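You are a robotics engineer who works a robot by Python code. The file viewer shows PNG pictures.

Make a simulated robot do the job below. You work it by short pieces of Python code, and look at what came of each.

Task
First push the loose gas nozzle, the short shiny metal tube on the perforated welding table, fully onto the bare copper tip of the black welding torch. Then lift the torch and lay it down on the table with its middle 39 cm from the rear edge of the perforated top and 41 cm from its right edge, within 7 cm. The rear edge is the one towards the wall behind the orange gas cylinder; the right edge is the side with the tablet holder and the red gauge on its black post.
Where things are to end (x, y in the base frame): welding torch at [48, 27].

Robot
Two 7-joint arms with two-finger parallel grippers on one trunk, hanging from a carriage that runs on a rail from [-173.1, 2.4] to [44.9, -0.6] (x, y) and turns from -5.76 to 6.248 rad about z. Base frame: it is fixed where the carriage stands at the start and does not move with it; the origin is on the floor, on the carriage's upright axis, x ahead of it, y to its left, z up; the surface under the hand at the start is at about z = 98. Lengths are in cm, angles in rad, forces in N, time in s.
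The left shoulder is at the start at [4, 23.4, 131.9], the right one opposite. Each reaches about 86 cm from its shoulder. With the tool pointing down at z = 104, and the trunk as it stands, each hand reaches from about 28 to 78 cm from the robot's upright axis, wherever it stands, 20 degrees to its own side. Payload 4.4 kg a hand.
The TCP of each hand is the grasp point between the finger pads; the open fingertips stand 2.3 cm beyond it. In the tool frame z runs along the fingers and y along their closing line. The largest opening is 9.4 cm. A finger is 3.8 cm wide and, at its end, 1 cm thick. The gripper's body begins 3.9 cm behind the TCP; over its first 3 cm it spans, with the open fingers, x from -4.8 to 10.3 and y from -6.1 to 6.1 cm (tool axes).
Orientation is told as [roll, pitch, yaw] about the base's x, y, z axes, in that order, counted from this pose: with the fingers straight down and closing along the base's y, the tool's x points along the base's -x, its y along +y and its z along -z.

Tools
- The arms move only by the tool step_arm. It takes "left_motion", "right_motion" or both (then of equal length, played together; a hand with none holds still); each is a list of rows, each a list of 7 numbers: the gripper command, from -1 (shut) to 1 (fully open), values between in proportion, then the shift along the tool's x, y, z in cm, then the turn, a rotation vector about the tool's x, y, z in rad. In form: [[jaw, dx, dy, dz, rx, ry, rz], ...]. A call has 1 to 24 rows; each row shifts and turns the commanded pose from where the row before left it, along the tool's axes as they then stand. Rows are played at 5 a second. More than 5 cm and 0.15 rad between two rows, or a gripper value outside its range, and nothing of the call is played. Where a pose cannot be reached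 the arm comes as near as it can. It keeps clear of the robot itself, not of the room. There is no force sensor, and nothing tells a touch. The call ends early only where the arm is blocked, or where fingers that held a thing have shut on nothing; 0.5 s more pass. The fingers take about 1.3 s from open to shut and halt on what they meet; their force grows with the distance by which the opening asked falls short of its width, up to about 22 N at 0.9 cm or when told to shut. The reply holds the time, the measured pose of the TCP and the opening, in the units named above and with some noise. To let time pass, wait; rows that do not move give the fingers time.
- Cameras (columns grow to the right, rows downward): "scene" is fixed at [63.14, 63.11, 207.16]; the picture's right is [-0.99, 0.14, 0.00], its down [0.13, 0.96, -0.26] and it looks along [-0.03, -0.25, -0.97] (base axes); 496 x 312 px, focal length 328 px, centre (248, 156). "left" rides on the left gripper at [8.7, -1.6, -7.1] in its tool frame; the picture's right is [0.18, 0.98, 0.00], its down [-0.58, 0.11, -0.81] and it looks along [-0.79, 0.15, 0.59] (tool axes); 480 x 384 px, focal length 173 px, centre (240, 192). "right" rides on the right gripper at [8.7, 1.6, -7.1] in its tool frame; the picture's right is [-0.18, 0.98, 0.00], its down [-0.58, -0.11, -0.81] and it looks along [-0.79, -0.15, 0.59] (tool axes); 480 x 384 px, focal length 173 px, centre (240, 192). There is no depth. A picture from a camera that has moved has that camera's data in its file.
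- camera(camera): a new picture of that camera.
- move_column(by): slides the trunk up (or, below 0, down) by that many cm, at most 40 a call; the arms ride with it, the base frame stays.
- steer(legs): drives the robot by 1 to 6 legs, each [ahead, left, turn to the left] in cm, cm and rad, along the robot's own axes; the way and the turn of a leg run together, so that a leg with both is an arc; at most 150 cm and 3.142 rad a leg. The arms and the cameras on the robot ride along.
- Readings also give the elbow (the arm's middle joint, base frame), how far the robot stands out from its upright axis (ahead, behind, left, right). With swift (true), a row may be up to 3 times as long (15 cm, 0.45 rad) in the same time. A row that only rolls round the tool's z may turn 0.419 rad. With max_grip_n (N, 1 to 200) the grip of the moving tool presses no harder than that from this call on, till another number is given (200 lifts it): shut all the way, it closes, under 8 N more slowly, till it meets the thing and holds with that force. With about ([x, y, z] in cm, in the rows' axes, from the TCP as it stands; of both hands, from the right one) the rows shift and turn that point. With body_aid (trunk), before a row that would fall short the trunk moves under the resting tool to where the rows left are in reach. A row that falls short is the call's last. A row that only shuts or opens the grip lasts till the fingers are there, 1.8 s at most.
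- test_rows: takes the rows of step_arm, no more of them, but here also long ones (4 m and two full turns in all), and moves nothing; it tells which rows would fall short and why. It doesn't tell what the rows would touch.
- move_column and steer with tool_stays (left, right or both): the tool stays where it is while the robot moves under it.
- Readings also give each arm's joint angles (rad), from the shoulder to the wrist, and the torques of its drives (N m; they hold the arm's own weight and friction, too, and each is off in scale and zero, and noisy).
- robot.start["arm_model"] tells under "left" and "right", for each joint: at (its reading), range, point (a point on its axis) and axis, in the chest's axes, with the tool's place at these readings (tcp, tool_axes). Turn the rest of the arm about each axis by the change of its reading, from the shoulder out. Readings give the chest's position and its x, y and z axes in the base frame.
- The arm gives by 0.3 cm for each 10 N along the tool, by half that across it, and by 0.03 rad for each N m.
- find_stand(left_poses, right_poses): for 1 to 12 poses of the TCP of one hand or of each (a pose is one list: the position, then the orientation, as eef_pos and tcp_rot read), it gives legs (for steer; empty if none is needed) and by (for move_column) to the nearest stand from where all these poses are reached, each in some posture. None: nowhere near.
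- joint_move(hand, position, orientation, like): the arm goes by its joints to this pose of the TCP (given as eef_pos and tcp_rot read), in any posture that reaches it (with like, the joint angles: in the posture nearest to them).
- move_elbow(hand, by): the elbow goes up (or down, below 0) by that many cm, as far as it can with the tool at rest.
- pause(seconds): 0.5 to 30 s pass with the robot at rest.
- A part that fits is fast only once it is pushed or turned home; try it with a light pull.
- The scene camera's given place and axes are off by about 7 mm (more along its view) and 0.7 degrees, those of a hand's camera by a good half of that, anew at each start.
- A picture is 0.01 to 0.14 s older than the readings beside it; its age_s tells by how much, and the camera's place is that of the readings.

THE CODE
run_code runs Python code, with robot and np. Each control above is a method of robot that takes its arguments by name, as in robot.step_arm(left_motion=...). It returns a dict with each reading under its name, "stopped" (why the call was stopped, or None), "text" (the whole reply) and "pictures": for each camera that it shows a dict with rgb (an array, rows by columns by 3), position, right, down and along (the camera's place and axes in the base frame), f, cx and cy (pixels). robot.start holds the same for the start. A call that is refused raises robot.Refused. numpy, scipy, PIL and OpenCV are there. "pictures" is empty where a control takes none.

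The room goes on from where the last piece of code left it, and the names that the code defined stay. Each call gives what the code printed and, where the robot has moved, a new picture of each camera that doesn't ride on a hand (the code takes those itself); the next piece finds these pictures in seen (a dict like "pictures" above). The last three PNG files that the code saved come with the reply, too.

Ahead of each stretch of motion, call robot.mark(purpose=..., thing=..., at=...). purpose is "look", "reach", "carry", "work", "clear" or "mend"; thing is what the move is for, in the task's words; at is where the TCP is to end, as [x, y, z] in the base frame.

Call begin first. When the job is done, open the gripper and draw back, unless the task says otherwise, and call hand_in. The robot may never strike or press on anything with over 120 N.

Request:
begin()

```text
The code runs in /workdir/runs/start0.
time_s: 0.0
left_eef_pos: [36.69, 48.01, 127.51]
left_tcp_rot: [0.0, -0.001, 0.0]
left_gripper_width: 9.42
left_joint angles: [-0.023, 1.702, 0.278, 2.023, 1.801, -1.74, 0.49]
left_joint torques: [8.36, 16.98, 9.01, -1.53, 0.0, -0.02, 0.06]
left_elbow: [7.29, 60.43, 137.42]
right_eef_pos: [62.14, 1.62, 133.79]
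right_tcp_rot: [-0.002, 0.001, 0.0]
right_gripper_width: 9.41
right_joint angles: [1.798, 0.019, -1.396, 0.899, -1.501, 1.85, -2.232]
right_joint torques: [26.45, 2.81, 9.47, -0.13, 0.13, 0.08, -0.01]
right_elbow: [40.3, -21.1, 140.77]
trunk travel left (down, up): [-45.6, 31.4]
robot x, y, heading: [-0.23, 0.02, -0.003]
stands out: [67.5, 9.4, 67.8, 29.5]
chest position: [0.0, 0.08, 131.87]
chest axes: [[1.0, 0.0, 0.0], [0.0, 1.0, 0.0], [0.0, 0.0, 1.0]]
at 0 s; pictures: scene
```

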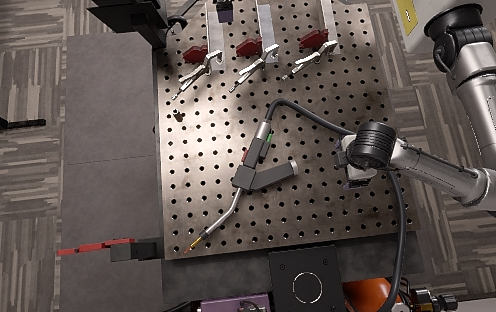

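```python
from PIL import Image
import json
def save(p,name,scale=3,crop=None):
    im=Image.fromarray(p['rgb'])
    if crop: im=im.crop(crop)
    im=im.resize((int(im.width*scale),int(im.height*scale)),Image.BICUBIC)
    im.save(name)
print(robot.start.keys())
P={}
for c in ['scene','left','right']:
    r=robot.camera(camera=c)
    p=r['pictures'][c]; P[c]=p
    print(c,{k:v for k,v in p.items() if k!='rgb'})
    save(p,c+'.png',3 if c=='scene' else 2.5)
print(robot.start['arm_model'])
print(r.keys())
```

```text
dict_keys(['stopped', 'text', 'time_s', 'left_eef_pos', 'left_tcp_rot', 'left_gripper_width', 'left_joint angles', 'left_joint torques', 'left_elbow', 'right_eef_pos', 'right_tcp_rot', 'right_gripper_width', 'right_joint angles', 'right_joint torques', 'right_elbow', 'trunk travel left (down, up)', 'robot x, y, heading', 'stands out', 'chest position', 'chest axes', 'pictures', 'arm_model'])
scene {'position': array([ 63.14,  63.11, 207.16]), 'right': array([-0.9907,  0.136 ,  0.    ]), 'down': array([ 0.1314,  0.9575, -0.2568]), 'along': array([-0.0349, -0.2544, -0.9665]), 'f': 327.6, 'cx': 248.0, 'cy': 156.0, 'age_s': 0.095}
left {'position': array([ 28.17,  46.54, 134.68]), 'right': array([-1.839e-01,  9.829e-01, -4.000e-04]), 'down': array([0.5808, 0.109 , 0.8067]), 'along': array([ 0.793 ,  0.1481, -0.591 ]), 'f': 172.6, 'cx': 240.0, 'cy': 192.0, 'age_s': 0.026}
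right {'position': array([ 53.2 ,   3.45, 140.83]), 'right': array([ 0.1858,  0.9826, -0.0013]), 'down': array([ 0.5805, -0.1087,  0.807 ]), 'along': array([ 0.7927, -0.1506, -0.5906]), 'f': 172.6, 'cx': 240.0, 'cy': 192.0, 'age_s': 0.044}
{'left': {'at': [-0.02251, 1.701, 0.27716, 2.02231, 1.80188, -1.7394, 0.49044], 'range': [[-1.15192, 2.96706], [-0.40143, 2.56563], [-2.56563, 2.56563], [0.03491, 2.51327], [-2.86234, 2.86234], [-2.00713, 2.00713], [-3.00197, 3.00197]], 'point': [[4.0, 16.14, 0.0], [4.0, 23.43, 0.0], [4.03, 34.57, 1.46], [7.13, 60.46, 5.64], [17.52, 58.36, 8.1], [36.76, 48.07, 11.82], [36.76, 48.07, 6.32]], 'axis': [[0.0, -1.0, 0.0], [0.9997, 0.0, -0.0225], [-0.0029, -0.9915, -0.1297], [0.2522, 0.1248, -0.9596], [-0.8694, 0.4647, -0.1681], [-0.4714, -0.8819, 0.0001], [-0.0002, 0.0002, 1.0]], 'slides': [False, False, False, False, False, False, False], 'tcp': [36.77, 48.07, -4.38], 'tool_axes': [[-1.0, 0.0005, -0.0002], [0.0005, 1.0, -0.0002], [0.0002, -0.0002, -1.0]]}, 'right': {'at': [1.79717, 0.0192, -1.39557, 0.89884, -1.50151, 1.85005, -2.2321], 'range': [[-1.15192, 2.96706], [-0.40143, 2.56563], [-2.56563, 2.56563], [0.03491, 2.51327], [-2.86234, 2.86234], [-2.00713, 2.00713], [-3.00197, 3.00197]], 'point': [[4.0, -16.14, 0.0], [4.0, -23.44, 0.0], [14.95, -23.65, 2.52], [40.42, -21.07, 8.95], [49.0, -15.14, 12.04], [62.06, 1.65, 18.15], [62.07, 1.65, 12.65]], 'axis': [[0.0, -1.0, 0.0], [0.2245, 0.0, -0.9745], [0.9743, -0.0192, 0.2245], [-0.2243, -0.1743, 0.9588], [0.5903, 0.7585, 0.276], [-0.7891, 0.6143, -0.0007], [0.0008, -0.0002, -1.0]], 'slides': [False, False, False, False, False, False, False], 'tcp': [62.07, 1.65, 1.95], 'tool_axes': [[-1.0, 0.0002, -0.0008], [0.0002, 1.0, -0.0002], [0.0008, -0.0002, -1.0]]}}
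dict_keys(['stopped', 'text', 'taken', 'pictures'])
at 0 s; pictures: scene.png, left.png, right.png
```

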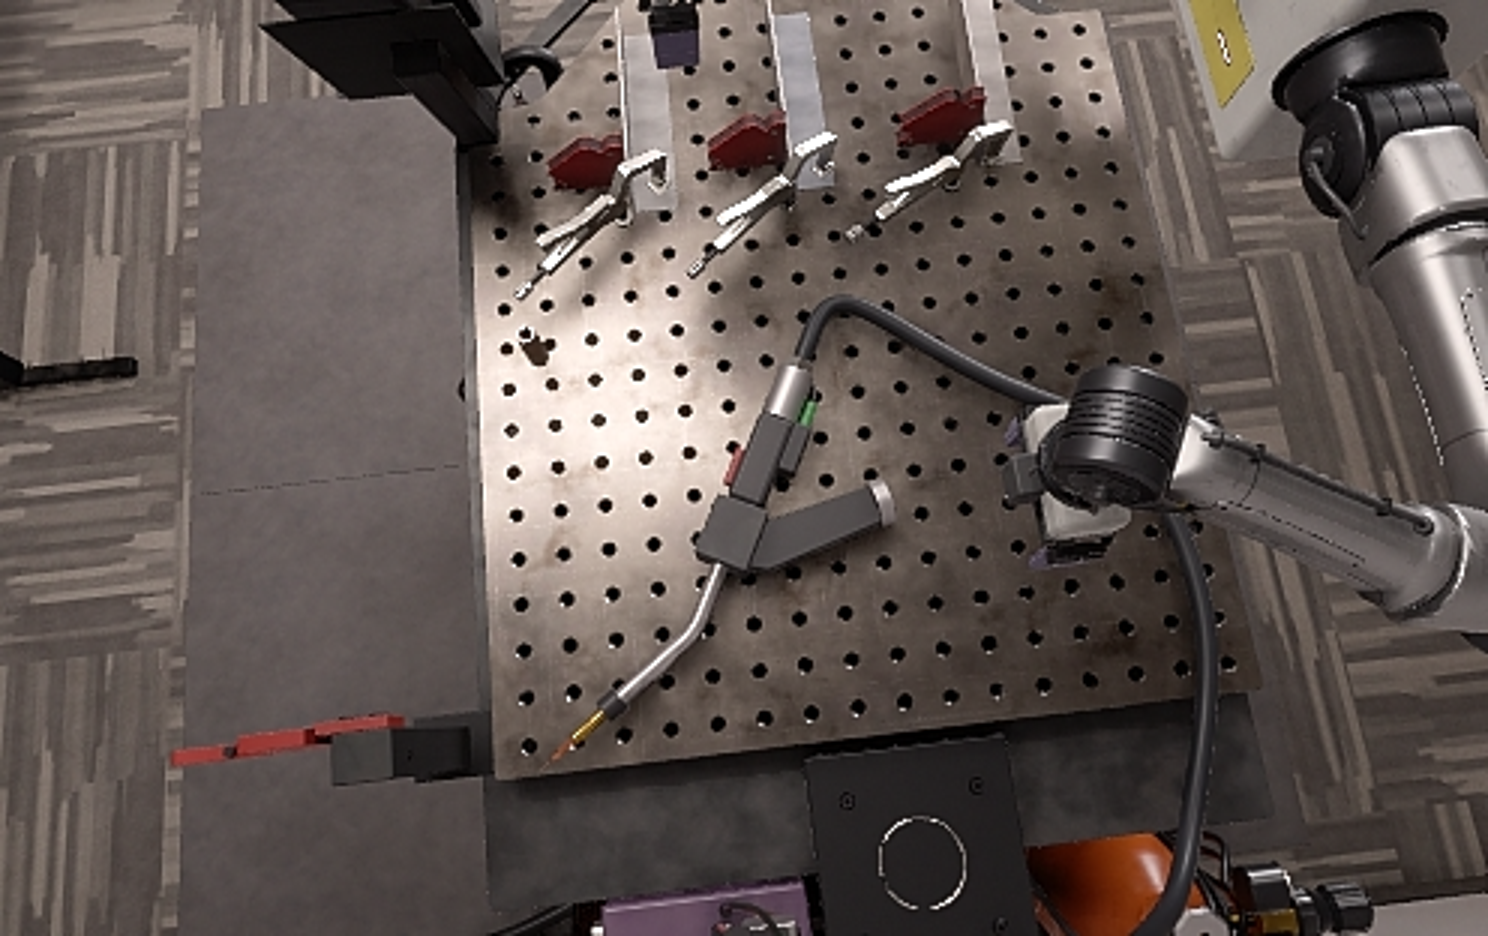

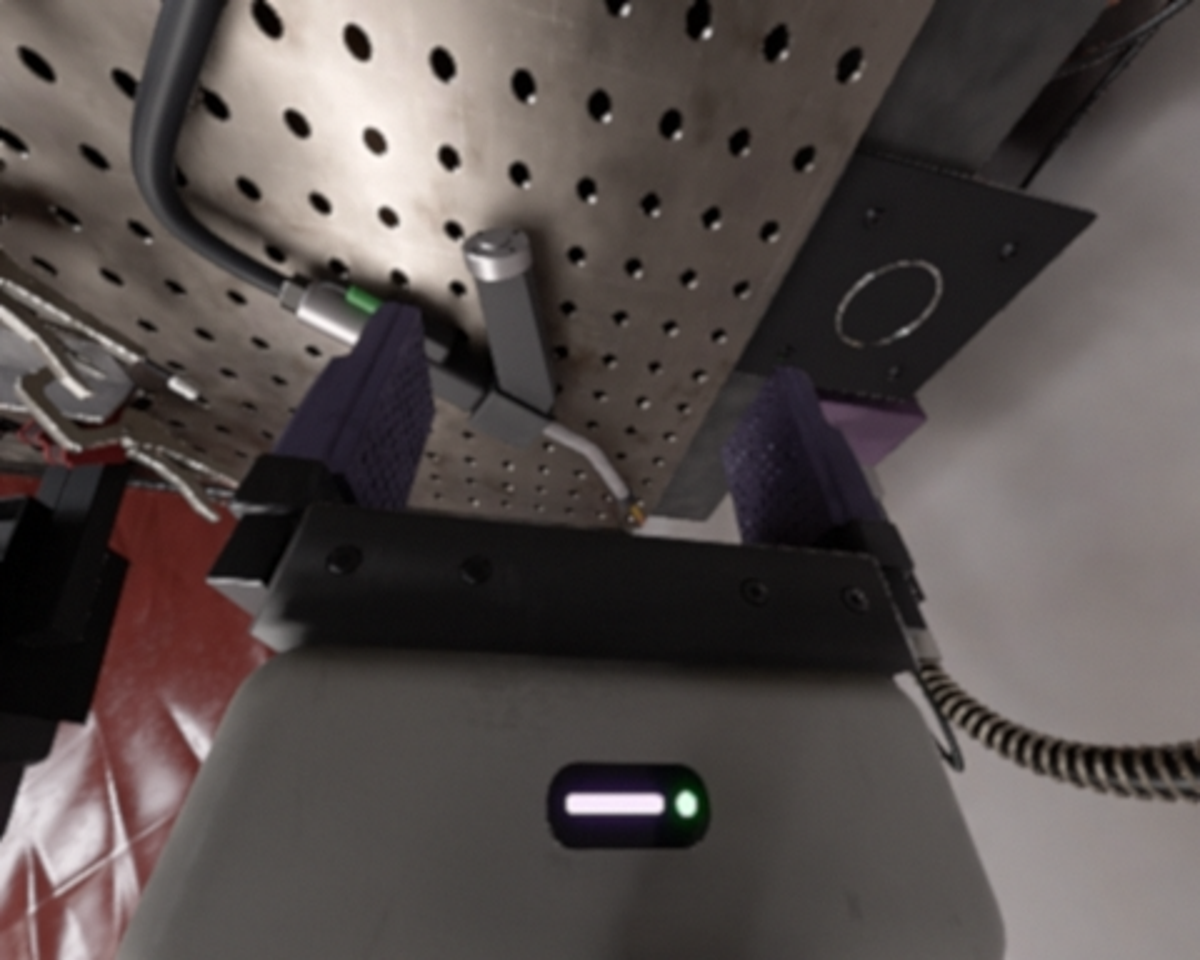

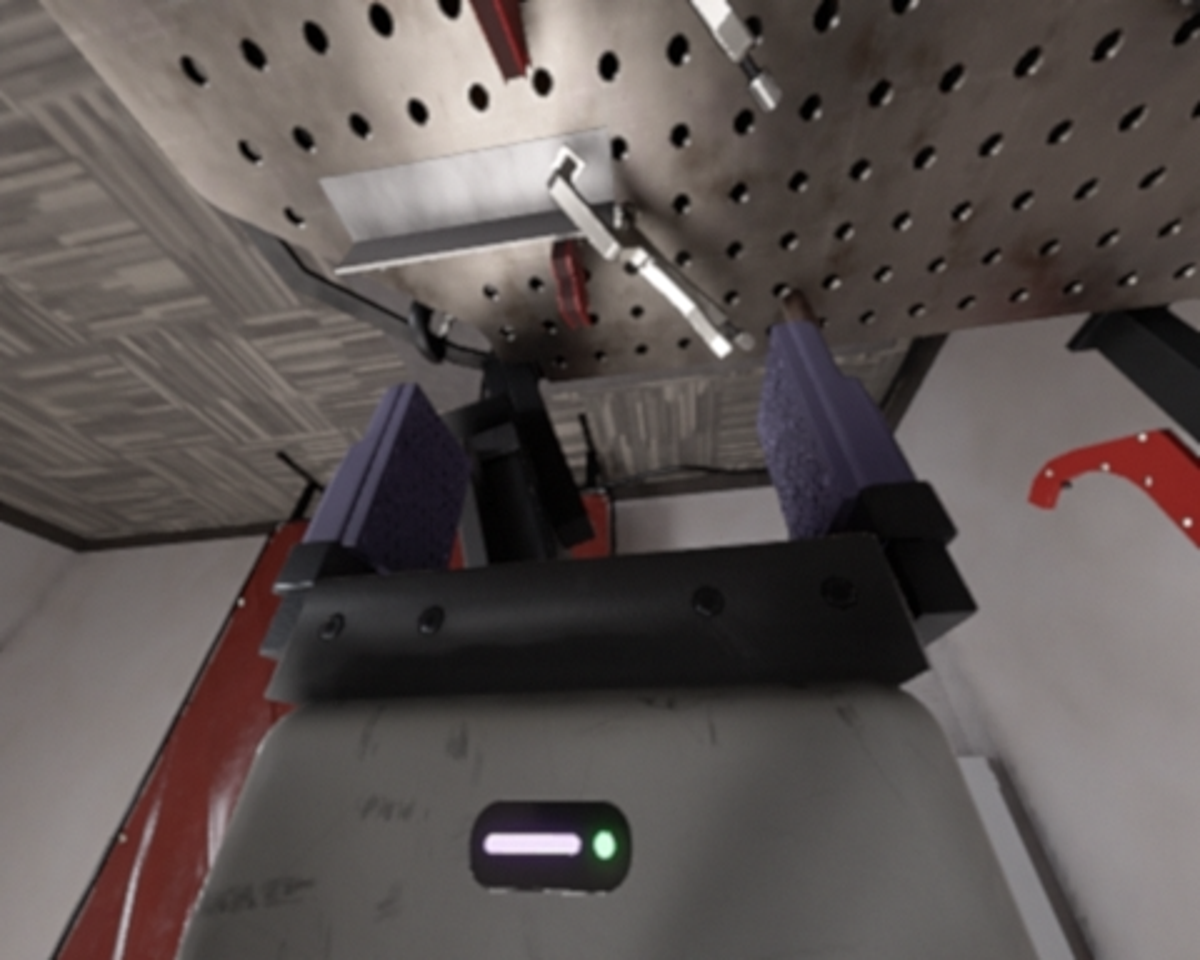

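```python
def grab(c,n=6):
    ims=[];pos=[];ax=[]
    for i in range(n):
        p=robot.camera(camera=c)['pictures'][c]
        ims.append(p['rgb'].astype(float));pos.append(p['position']);ax.append([p['right'],p['down'],p['along']])
    q=dict(p); q['rgbf']=np.mean(ims,0); q['rgb']=np.clip(np.round(q['rgbf']),0,255).astype(np.uint8)
    q['position']=np.mean(pos,0); a=np.mean(ax,0); q['right'],q['down'],q['along']=a
    return q
def ray(p,u,v):
    d=p['along']+p['right']*(u-p['cx'])/p['f']+p['down']*(v-p['cy'])/p['f']
    return np.array(p['position']),d/np.linalg.norm(d)
def hit(p,u,v,z):
    o,d=ray(p,u,v); return o+d*(z-o[2])/d[2]
def proj(p,X):
    d=np.array(X)-p['position']; zc=d@p['along']
    return np.stack([p['cx']+p['f']*(d@p['right'])/zc,p['cy']+p['f']*(d@p['down'])/zc],-1)
from PIL import ImageDraw
def zoom(p,box,scale,name,grid=10,pts=None,gamma=1.0):
    a=p['rgb']
    if gamma!=1: a=(255*(a/255.)**gamma).astype(np.uint8)
    im=Image.fromarray(a).crop(box); im=im.resize((im.width*scale,im.height*scale),Image.BICUBIC)
    d=ImageDraw.Draw(im)
    if grid:
        for u in range(-(-box[0]//grid)*grid,box[2],grid):
            x=(u-box[0])*scale; d.line([(x,0),(x,8)],fill='yellow'); d.text((x+2,8),str(u),fill='yellow')
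        for v in range(-(-box[1]//grid)*grid,box[3],grid):
            y=(v-box[1])*scale; d.line([(0,y),(8,y)],fill='yellow'); d.text((10,y-5),str(v),fill='yellow')
    if pts is not None:
        for u,v in pts:
            x=(u-box[0])*scale;y=(v-box[1])*scale
            d.ellipse([x-1.5,y-1.5,x+1.5,y+1.5],fill='cyan')
    im.save(name)
S0=grab('scene',10);L0=grab('left',8);R0=grab('right',8)
zoom(S0,(155,90,205,135),20,'a.png')
zoom(S0,(165,170,275,270),10,'b.png')
zoom(R0,(280,90,360,160),12,'c.png')
for n,(u,v,z) in dict(noz=(176,112,100),tip=(184,254,100),coll=(204,234,100),bend=(231,212,100),neck=(240,188,100),end=(266,122,100),grip=(294,167,100),c1=(165,260,98),c2=(420,229,98),c3=(366,3,98)).items():
    print(n,hit(S0,u,v,z).round(1))
```

```text
noz [ 82.1  15.6 100. ]
tip [ 83.5  63.7 100. ]
coll [ 76.6  58.4 100. ]
bend [ 67.3  52.7 100. ]
neck [ 63.4  45.4 100. ]
end [ 51.4  23.6 100. ]
grip [ 44.5  40.8 100. ]
c1 [90.  64.7 98. ]
c2 [ 7.1 66.3 98. ]
c3 [  4.7 -21.   98. ]
at 0 s; pictures: a.png, b.png, c.png
```

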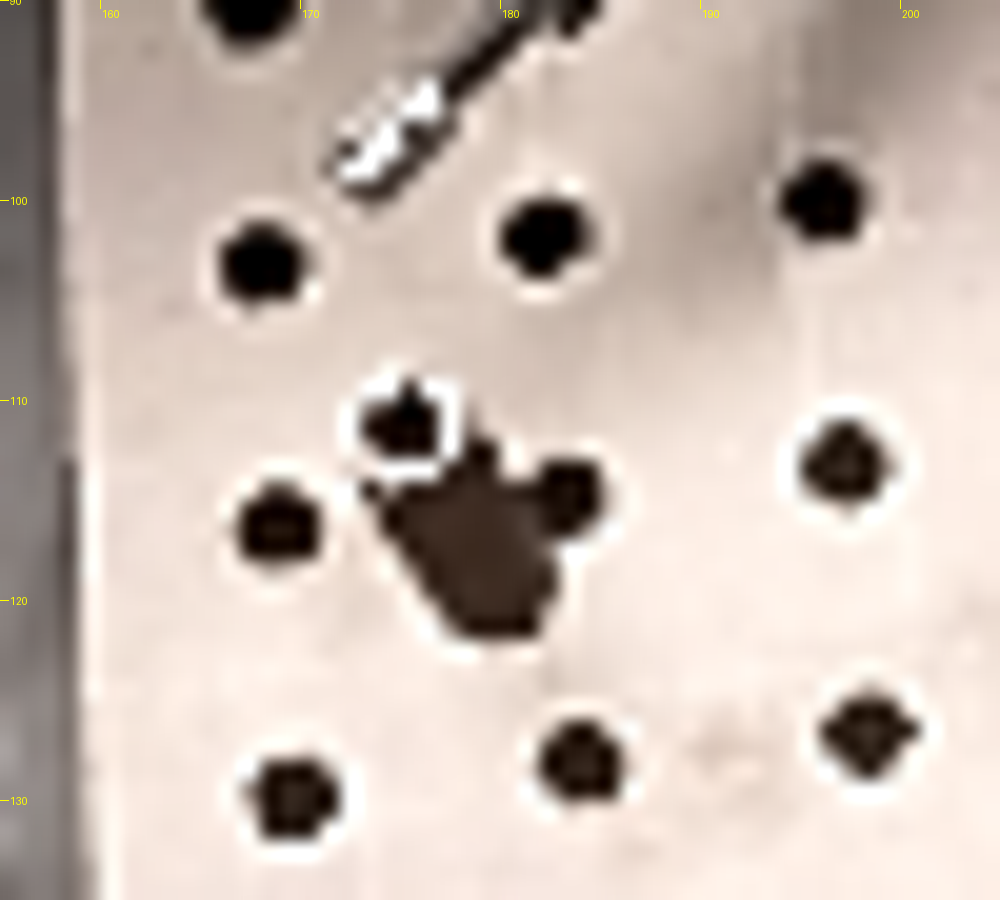

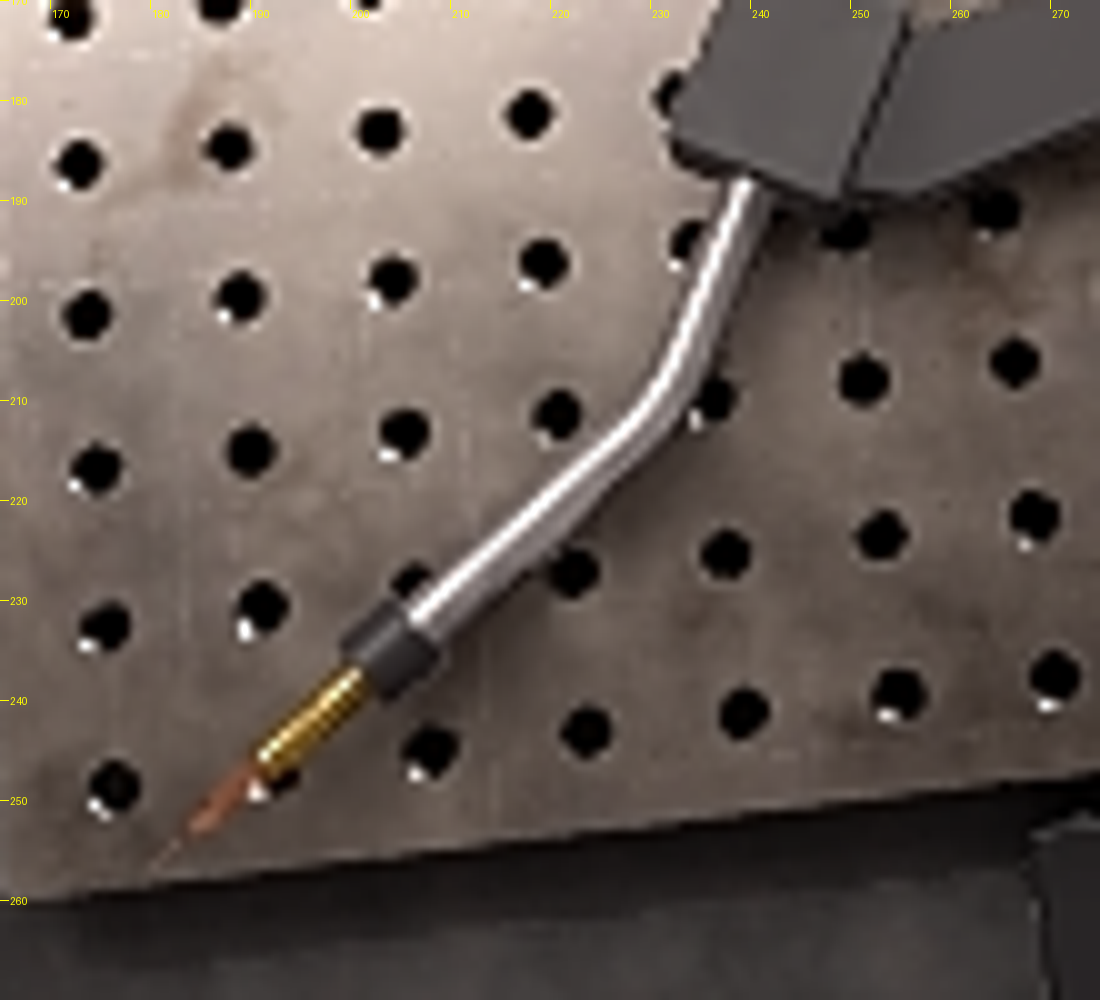

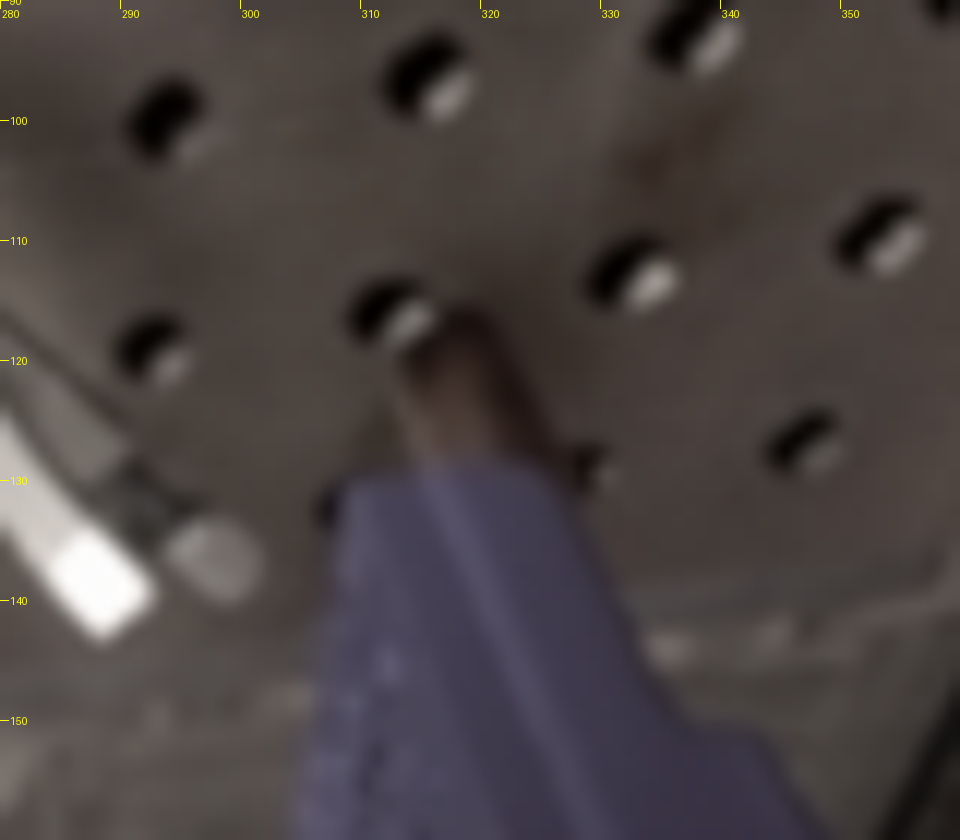

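```python
import cv2
from scipy import ndimage as ndi
from scipy.spatial.transform import Rotation as Rot
from scipy.optimize import least_squares
def holes(p,amin=6,amax=60,k=15,thr=0.5):
    g=p['rgbf'].mean(2)
    bg=ndi.median_filter(g,k)
    r=g/np.maximum(bg,1)
    m=(r<thr)&(bg>40)
    lab,n=ndi.label(m); out=[]
    for i,sl in enumerate(ndi.find_objects(lab)):
        mm=lab[sl]==i+1; a=mm.sum()
        if a<amin or a>amax: continue
        h,w=mm.shape
        if a/(h*w)<0.5 or max(h,w)>2*min(h,w): continue
        yy,xx=np.nonzero(mm); wt=1-r[sl][mm]
        out.append(((xx*wt).sum()/wt.sum()+sl[1].start+.5,(yy*wt).sum()/wt.sum()+sl[0].start+.5,a))
    return np.array(out)
hs=holes(S0)
W=np.array([hit(S0,u,v,98) for u,v,a in hs])
print(len(hs))
zoom(S0,(140,0,440,280),4,'a.png',grid=20,pts=hs[:,:2])
o=np.lexsort((W[:,0],np.round(W[:,1]/5-0.3)))
print(np.c_[W[o,:2],hs[o,2]].round(1)[-60:])
hl=holes(L0,8,300,31); hr=holes(R0,8,300,31)
zoom(L0,(0,0,400,220),3,'b.png',grid=20,pts=hl[:,:2]);zoom(R0,(40,0,480,200),3,'c.png',grid=20,pts=hr[:,:2])
print(np.array([hit(L0,u,v,98)[:2] for u,v,a in hl if v<130]).round(1))
print(np.array([hit(R0,u,v,98)[:2] for u,v,a in hr if v<110]).round(1))
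```

```text
249
[[-16.   52.4   6. ]
 [-15.6  51.2   8. ]
 [-11.9  49.4   9. ]
 [  9.4  53.1   9. ]
 [ 14.8  53.1  15. ]
 [ 19.8  53.1  19. ]
 [ 24.9  52.8  19. ]
 [ 26.5  49.5   8. ]
 [ 30.   52.9  16. ]
 [ 35.1  52.6  18. ]
 [ 40.3  52.6  17. ]
 [ 45.3  52.5  16. ]
 [ 50.4  52.4  19. ]
 [ 55.4  52.3  18. ]
 [ 60.5  52.2  20. ]
 [ 65.4  52.   18. ]
 [ 70.7  51.9  18. ]
 [ 75.7  51.8  19. ]
 [ 80.8  51.8  20. ]
 [ 85.9  51.6  18. ]
 [ -7.8  58.4  20. ]
 [  9.5  58.4  10. ]
 [ 20.   58.   13. ]
 [ 25.1  58.   18. ]
 [ 30.2  57.9  16. ]
 [ 35.3  57.8  21. ]
 [ 40.3  57.7  18. ]
 [ 45.4  57.5  18. ]
 [ 50.5  57.4  17. ]
 [ 55.6  57.3  19. ]
 [ 60.6  57.3  19. ]
 [ 65.7  57.2  20. ]
 [ 70.9  57.   24. ]
 [ 76.1  56.6   8. ]
 [ 80.8  56.7  19. ]
 [ 85.9  56.7  17. ]
 [108.4  57.9  33. ]
 [117.4  58.1   6. ]
 [  9.9  63.4  18. ]
 [ 20.1  63.1  20. ]
 [ 25.2  63.2  19. ]
 [ 30.3  62.9  19. ]
 [ 35.5  62.7  15. ]
 [ 40.5  62.7  18. ]
 [ 45.5  62.6  21. ]
 [ 50.6  62.5  18. ]
 [ 55.7  62.4  19. ]
 [ 60.7  62.3  21. ]
 [ 65.8  62.2  19. ]
 [ 70.9  62.1  19. ]
 [ 75.9  61.9  22. ]
 [ 80.7  62.3   6. ]
 [ 86.   61.7  18. ]
 [-17.9  64.7  37. ]
 [ 86.6  65.2  14. ]
 [ 63.1  78.6   6. ]
 [ 67.5  80.9  10. ]
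 [  6.1  87.3  12. ]
 [ 17.3  87.6   8. ]
 [  2.5  90.6  17. ]]
[[36.1 28.2]
 [31.9 48.1]
 [31.4 53. ]
 [36.2 33.1]
 [31.6 57.9]
 [36.2 38.1]
 [31.6 62.9]
 [40.8 18.1]
 [36.3 43. ]
 [36.3 48. ]
 [41.1 28.1]
 [36.4 52.9]
 [45.7  8.3]
 [36.5 57.9]
 [41.2 33.1]
 [41.2 38. ]
 [36.6 62.8]
 [41.2 43. ]
 [46.  23.1]
 [41.3 47.9]
 [46.  28. ]
 [41.3 52.9]
 [46.1 33. ]
 [41.4 57.9]
 [36.4 86.4]
 [50.8 13.1]
 [46.2 37.9]
 [41.5 62.8]
 [47.2 39.2]
 [50.8 23.1]
 [46.3 47.9]
 [46.3 52.8]
 [55.7  8.2]
 [46.4 57.7]
 [55.7 13. ]
 [51.2 37.9]
 [46.5 62.8]
 [55.8 18. ]
 [51.3 47.7]
 [51.3 52.8]]
[[ 55.9  -7.4]
 [ 60.9  17.5]
 [ 61.4  22.3]
 [ 55.5 -12.3]
 [ 60.6  12.8]
 [ 55.5 -17.3]
 [ 60.8   7.6]
 [ 55.4 -22.3]
 [ 60.7   2.6]
 [ 66.1  27.3]
 [ 60.7  -2.4]
 [ 66.   22.4]
 [ 60.6  -7.4]
 [ 65.9  17.4]
 [ 60.5 -12.4]
 [ 71.7  46.9]
 [ 65.8  12.5]
 [ 60.5 -17.4]
 [ 65.8   7.5]
 [ 60.4 -22.4]
 [ 65.8   2.6]
 [ 71.   27.3]
 [ 70.9  22.3]
 [ 70.9  17.4]
 [ 70.8  12.4]
 [ 70.8   7.4]
 [ 70.    0.4]
 [ 75.9  22.2]
 [ 81.4  52. ]
 [ 75.8  17.3]
 [ 75.8  12.3]
 [ 75.7   7.5]
 [ 75.9   2.2]]
at 0 s; pictures: a.png, b.png, c.png
```

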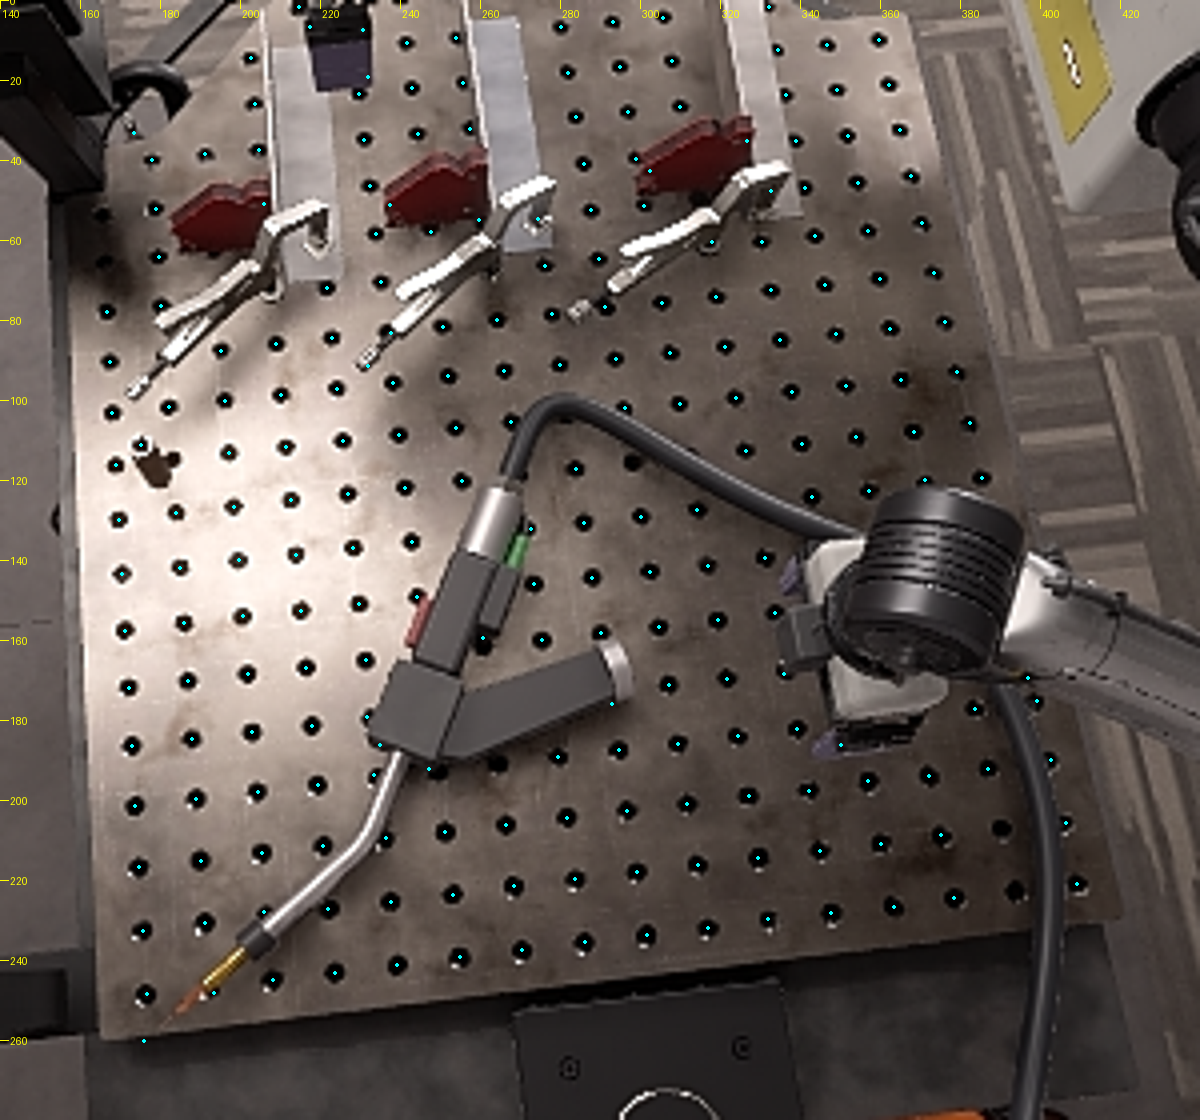

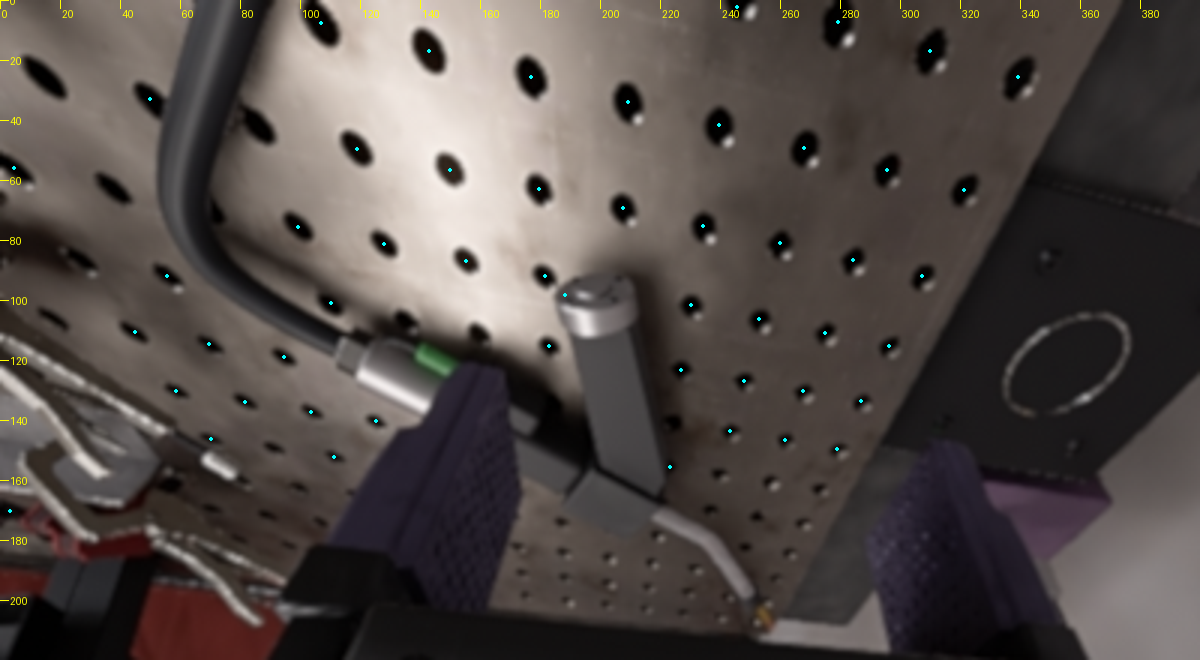

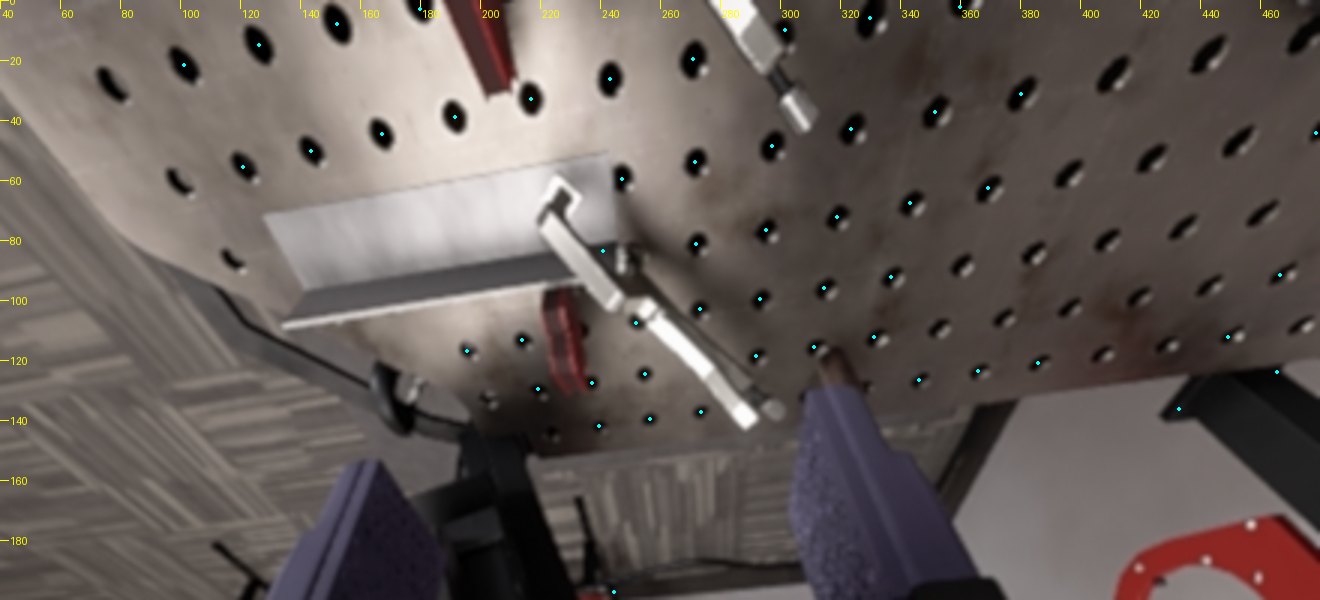

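```python
GR=np.array([61.0,32.6,-0.014,98.0])
def gpt(G,ij):
    ij=np.atleast_2d(ij);c,s=np.cos(G[2]),np.sin(G[2])
    return np.c_[G[0]+5*(c*ij[:,0]-s*ij[:,1]),G[1]+5*(s*ij[:,0]+c*ij[:,1]),np.full(len(ij),G[3])]
def gidx(G,X):
    c,s=np.cos(G[2]),np.sin(G[2]);d=X[:,:2]-G[:2]
    return np.c_[c*d[:,0]+s*d[:,1],-s*d[:,0]+c*d[:,1]]/5
def corr(p,e):
    A=np.array([p['right'],p['down'],p['along']]).T
    U,_,Vt=np.linalg.svd(A);A=U@Vt
    q=dict(p);q['position']=p['position']+A@e[:3];B=A@Rot.from_rotvec(e[3:]).as_matrix()
    q['right'],q['down'],q['along']=B.T
    return q
E={'scene':np.zeros(6),'left':np.zeros(6),'right':np.zeros(6)}
def match(p,c,h,tol=0.33):
    q=corr(p,E[c]);X=np.array([hit(q,u,v,GR[3]) for u,v,a in h]);f=gidx(GR,X);ij=np.round(f)
    ok=(np.abs(f-ij).max(1)<tol)&(ij[:,0]<=5)&(ij[:,0]>=-10)&(ij[:,1]<=6)&(ij[:,1]>=-12)
    H,Wd=p['rgb'].shape[:2]
    ok&=(h[:,0]>8)&(h[:,1]>10)&(h[:,0]<Wd-8)
    return dict(p=p,c=c,uv=h[ok,:2],ij=ij[ok])
OBS=[match(S0,'scene',hs),match(L0,'left',hl),match(R0,'right',hr)]
def ba():
    global GR
    def res(x):
        G=x[:4];e={'scene':x[4:10],'left':x[10:16],'right':x[16:22]};r=[]
        for k,o in enumerate(OBS):
            ee=e[o['c']]+(x[22+6*k:28+6*k] if o['c']!='scene' else 0)
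            d=(proj(corr(o['p'],ee),gpt(G,o['ij']))-o['uv'])/0.4
            n=np.linalg.norm(d,axis=1,keepdims=True)+1e-9
            r.append((d/n*np.sqrt(np.log1p(n**2))).ravel())
            r.append(x[22+6*k:28+6*k]/np.array([.04]*3+[.001]*3))
        r.append(e['scene']/np.array([.6,.6,1,.012,.012,.012]))
        for c in ['left','right']: r.append(e[c]/np.array([.3,.3,.4,.006,.006,.006]))
        r.append([(G[3]-98)/0.5])
        return np.concatenate(r)
    x0=np.r_[GR,E['scene'],E['left'],E['right'],np.zeros(6*len(OBS))]
    s=least_squares(res,x0,x_scale='jac');x=s.x
    GR=x[:4];E['scene']=x[4:10];E['left']=x[10:16];E['right']=x[16:22]
    for k,o in enumerate(OBS):
        o['q']=corr(o['p'],E[o['c']]+(x[22+6*k:28+6*k] if o['c']!='scene' else 0))
        d=np.linalg.norm(proj(o['q'],gpt(GR,o['ij']))-o['uv'],axis=1);print(o['c'],len(d),np.median(d).round(2))
    sd=np.sqrt(np.diag(np.linalg.inv(s.jac.T@s.jac)))
    print(GR.round(3),sd[:4].round(3),{k:v.round(3) for k,v in E.items()})
ba()
S,L,R=[o['q'] for o in OBS]
def tri(*obs):
    A=np.zeros((3,3));b=np.zeros(3);rs=[ray(*o) for o in obs]
    for o,d in rs:
        M=np.eye(3)-np.outer(d,d);A+=M;b+=M@o
    X=np.linalg.solve(A,b);return X,[round(float(np.linalg.norm(np.cross(X-o,d))),2) for o,d in rs]
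zoom(S0,(220,95,310,200),10,'a.png')
zoom(L0,(180,140,280,220),12,'b.png',gamma=0.8)
zoom(L0,(100,80,230,180),9,'c.png',gamma=0.7)
```

```text
scene 161 0.12
left 47 0.18
right 42 0.24
[ 6.1044e+01  3.2661e+01 -1.4000e-02  9.7852e+01] [0.252 0.219 0.004 0.214] {'scene': array([-0.024,  0.36 ,  1.604, -0.005, -0.007, -0.006]), 'left': array([ 0.06 ,  0.152, -0.176,  0.003, -0.001,  0.001]), 'right': array([-0.11 ,  0.034, -0.024,  0.004,  0.002,  0.003])}
at 0 s; pictures: a.png, b.png, c.png
```

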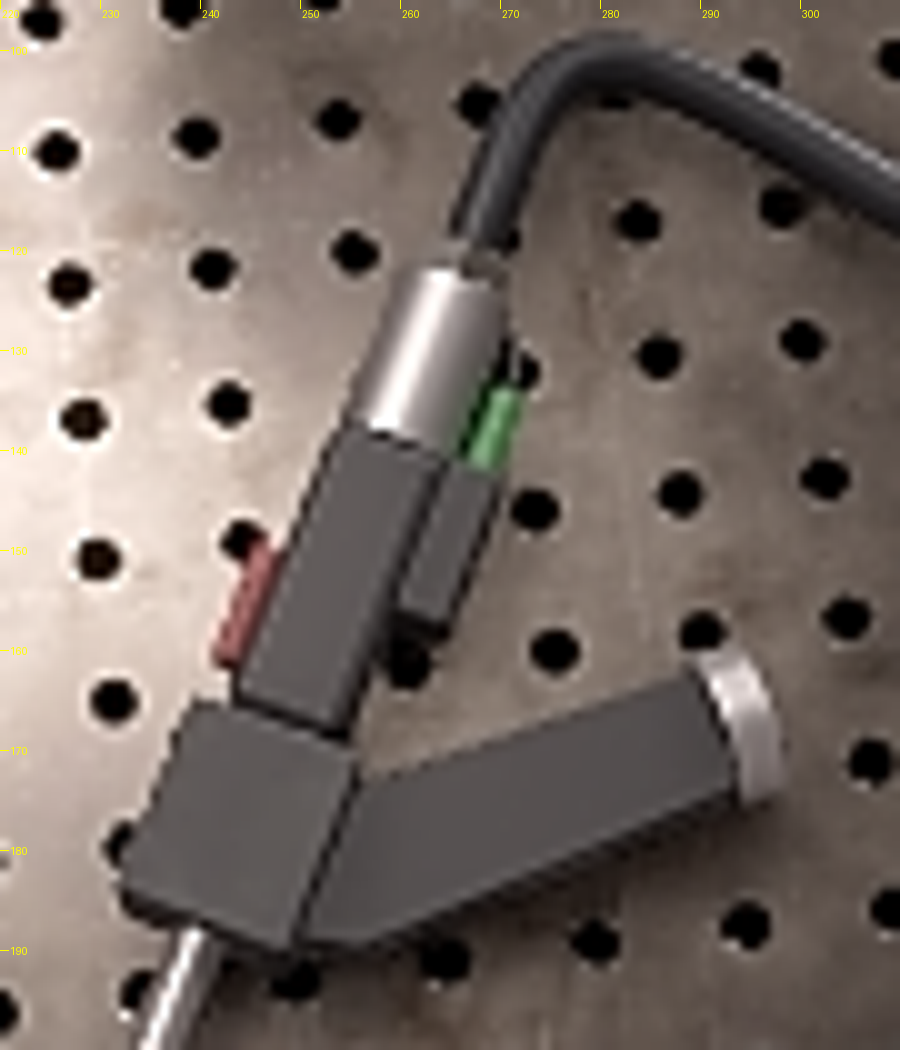

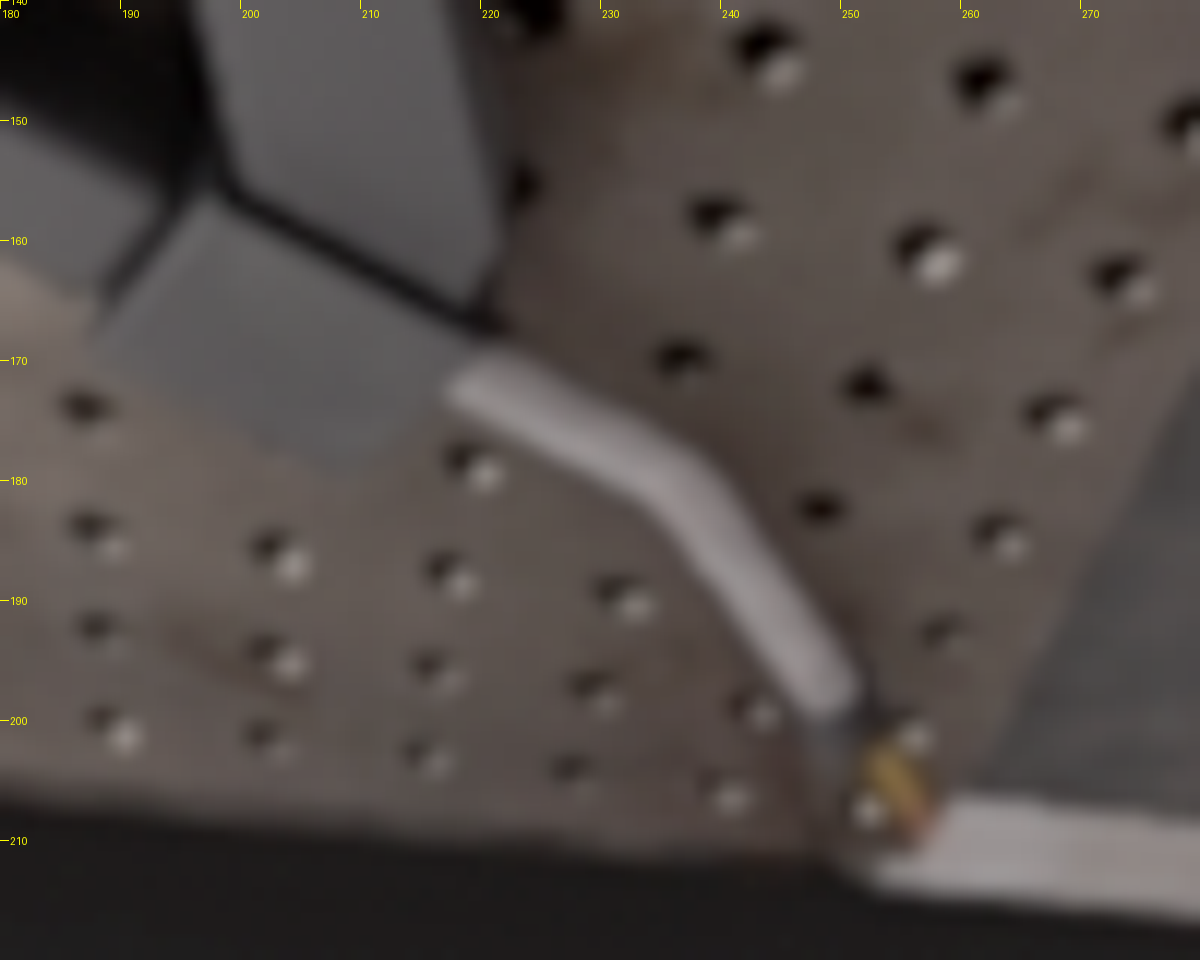

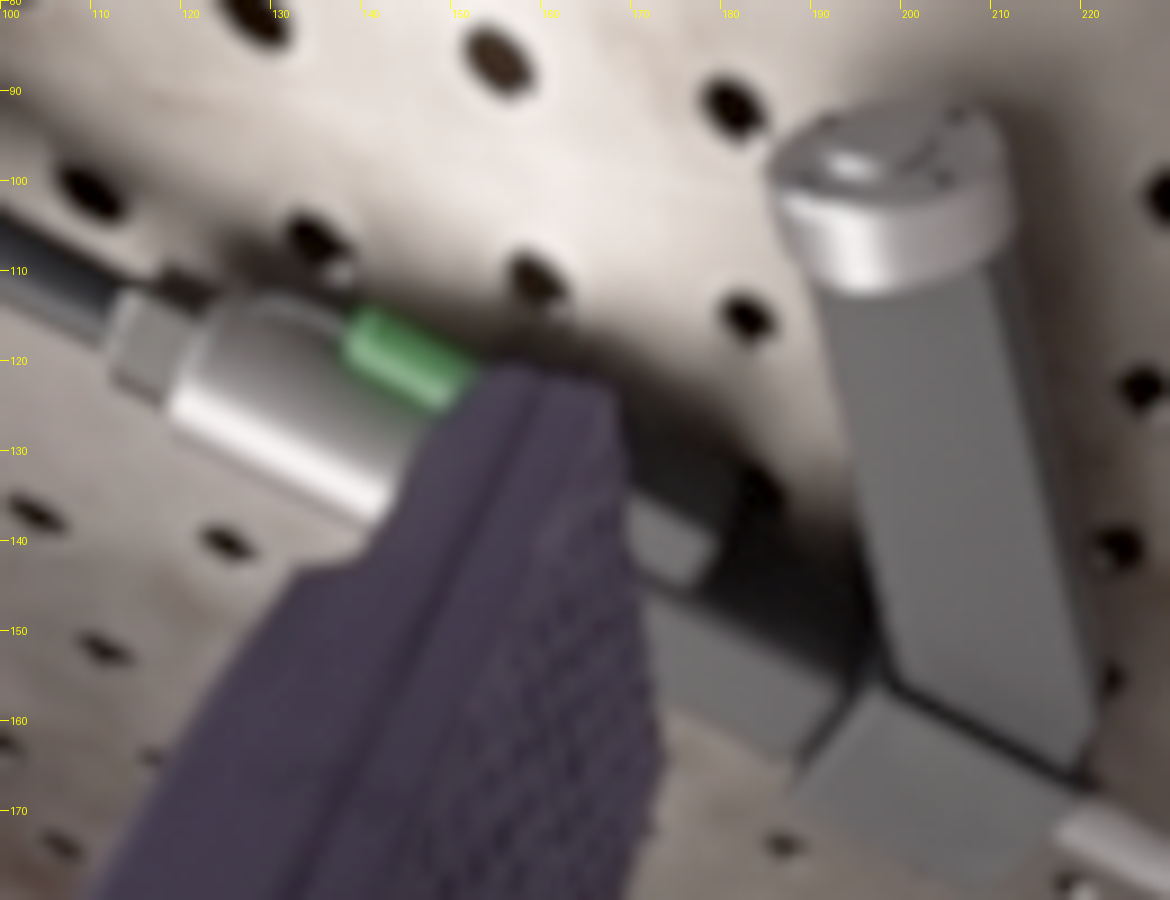

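```python
np.set_printoptions(suppress=True,precision=2,linewidth=150)
for n,(a,b) in dict(boxA=((239.3,164.8),(188,168.3)),boxB=((256,171.3),(197.3,156.3)),boxC=((248.7,189.5),(220.5,168.5)),boxD=((232,183),(210,180)),
  bend=((231.8,211),(236,180.3)),cutip=((184.5,253),(256.3,209.5)),collar=((207.3,232.4),(249,197.5)),cap=((295,167),(198.7,96.7)),green=((270.6,134),(140,116.3)),
  sub=((263.8,157.3),(179.5,140.3))).items():
    print(n,*tri((S,*a),(L,*b)))
print('noz base',*tri((S,179.6,118.8),(R,317.5,118.7)),hit(S,179.6,118.8,GR[3]),hit(R,317.5,118.7,GR[3]))
for z in [103,104,105,106,107]: print(z,hit(S,175.2,111.2,z))
print('clamp screw',*tri((S,173,98.3),(R,299,137.5)))
print('clamp lever',*tri((S,179.3,81),(R,289.5,141)))
print('clamp top',*tri((S,207,57),(R,245,100)))
print('gauge tip',*tri((S,58,252),(R,416,200)))
for z in [99.5,100,100.5]:
    print([hit(S,*a,z) for a in [(231.8,211),(207.3,232.4),(201.2,237.3),(190.6,246.6),(184.5,253),(180,256.7)]])
zoom(R0,(380,100,480,230),8,'a.png',gamma=.7)
zoom(S0,(40,200,220,312),7,'b.png',gamma=.7)
zoom(S0,(170,222,220,262),24,'c.png')
```

```text
boxA [ 63.45  38.95 102.45] [0.06, 0.06]
boxB [ 58.41  41.66 102.71] [0.11, 0.11]
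boxC [ 61.47  47.43 102.92] [0.11, 0.11]
boxD [ 66.43  44.83 103.15] [0.21, 0.21]
bend [ 67.69  52.9  100.92] [0.21, 0.21]
cutip [ 83.65  63.61 100.71] [0.31, 0.31]
collar [ 75.97  58.66 100.95] [0.02, 0.02]
cap [ 45.34  41.53 100.05] [0.08, 0.08]
green [ 51.68  29.2  100.11] [0.09, 0.09]
sub [ 55.2   37.34 101.69] [0.08, 0.08]
noz base [82.01 18.89 98.11] [0.15, 0.15] [82.19 18.68 97.85] [82.03 19.04 97.85]
103 [ 82.54  17.9  103.  ]
104 [ 82.35  18.34 104.  ]
105 [ 82.16  18.78 105.  ]
106 [ 81.97  19.22 106.  ]
107 [ 81.79  19.66 107.  ]
clamp screw [ 82.89  13.26 103.32] [0.01, 0.01]
clamp lever [ 79.44   9.88 108.39] [0.02, 0.02]
clamp top [ 69.63   1.26 106.49] [0.13, 0.13]
gauge tip [119.68  58.98 104.6 ] [0.37, 0.37]
[array([67.7 , 52.97, 99.5 ]), array([76.14, 58.61, 99.5 ]), array([78.19, 59.86, 99.5 ]), array([81.74, 62.24, 99.5 ]), array([83.78, 63.91, 99.5 ]), array([85.25, 64.83, 99.5 ])]
[array([ 67.67,  53.02, 100.  ]), array([ 76.08,  58.64, 100.  ]), array([ 78.12,  59.88, 100.  ]), array([ 81.65,  62.25, 100.  ]), array([ 83.68,  63.91, 100.  ]), array([ 85.15,  64.82, 100.  ])]
[array([ 67.65,  53.07, 100.5 ]), array([ 76.02,  58.66, 100.5 ]), array([ 78.05,  59.89, 100.5 ]), array([ 81.56,  62.25, 100.5 ]), array([ 83.59,  63.9 , 100.5 ]), array([ 85.05,  64.81, 100.5 ])]
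at 0 s; pictures: a.png, b.png, c.png
```

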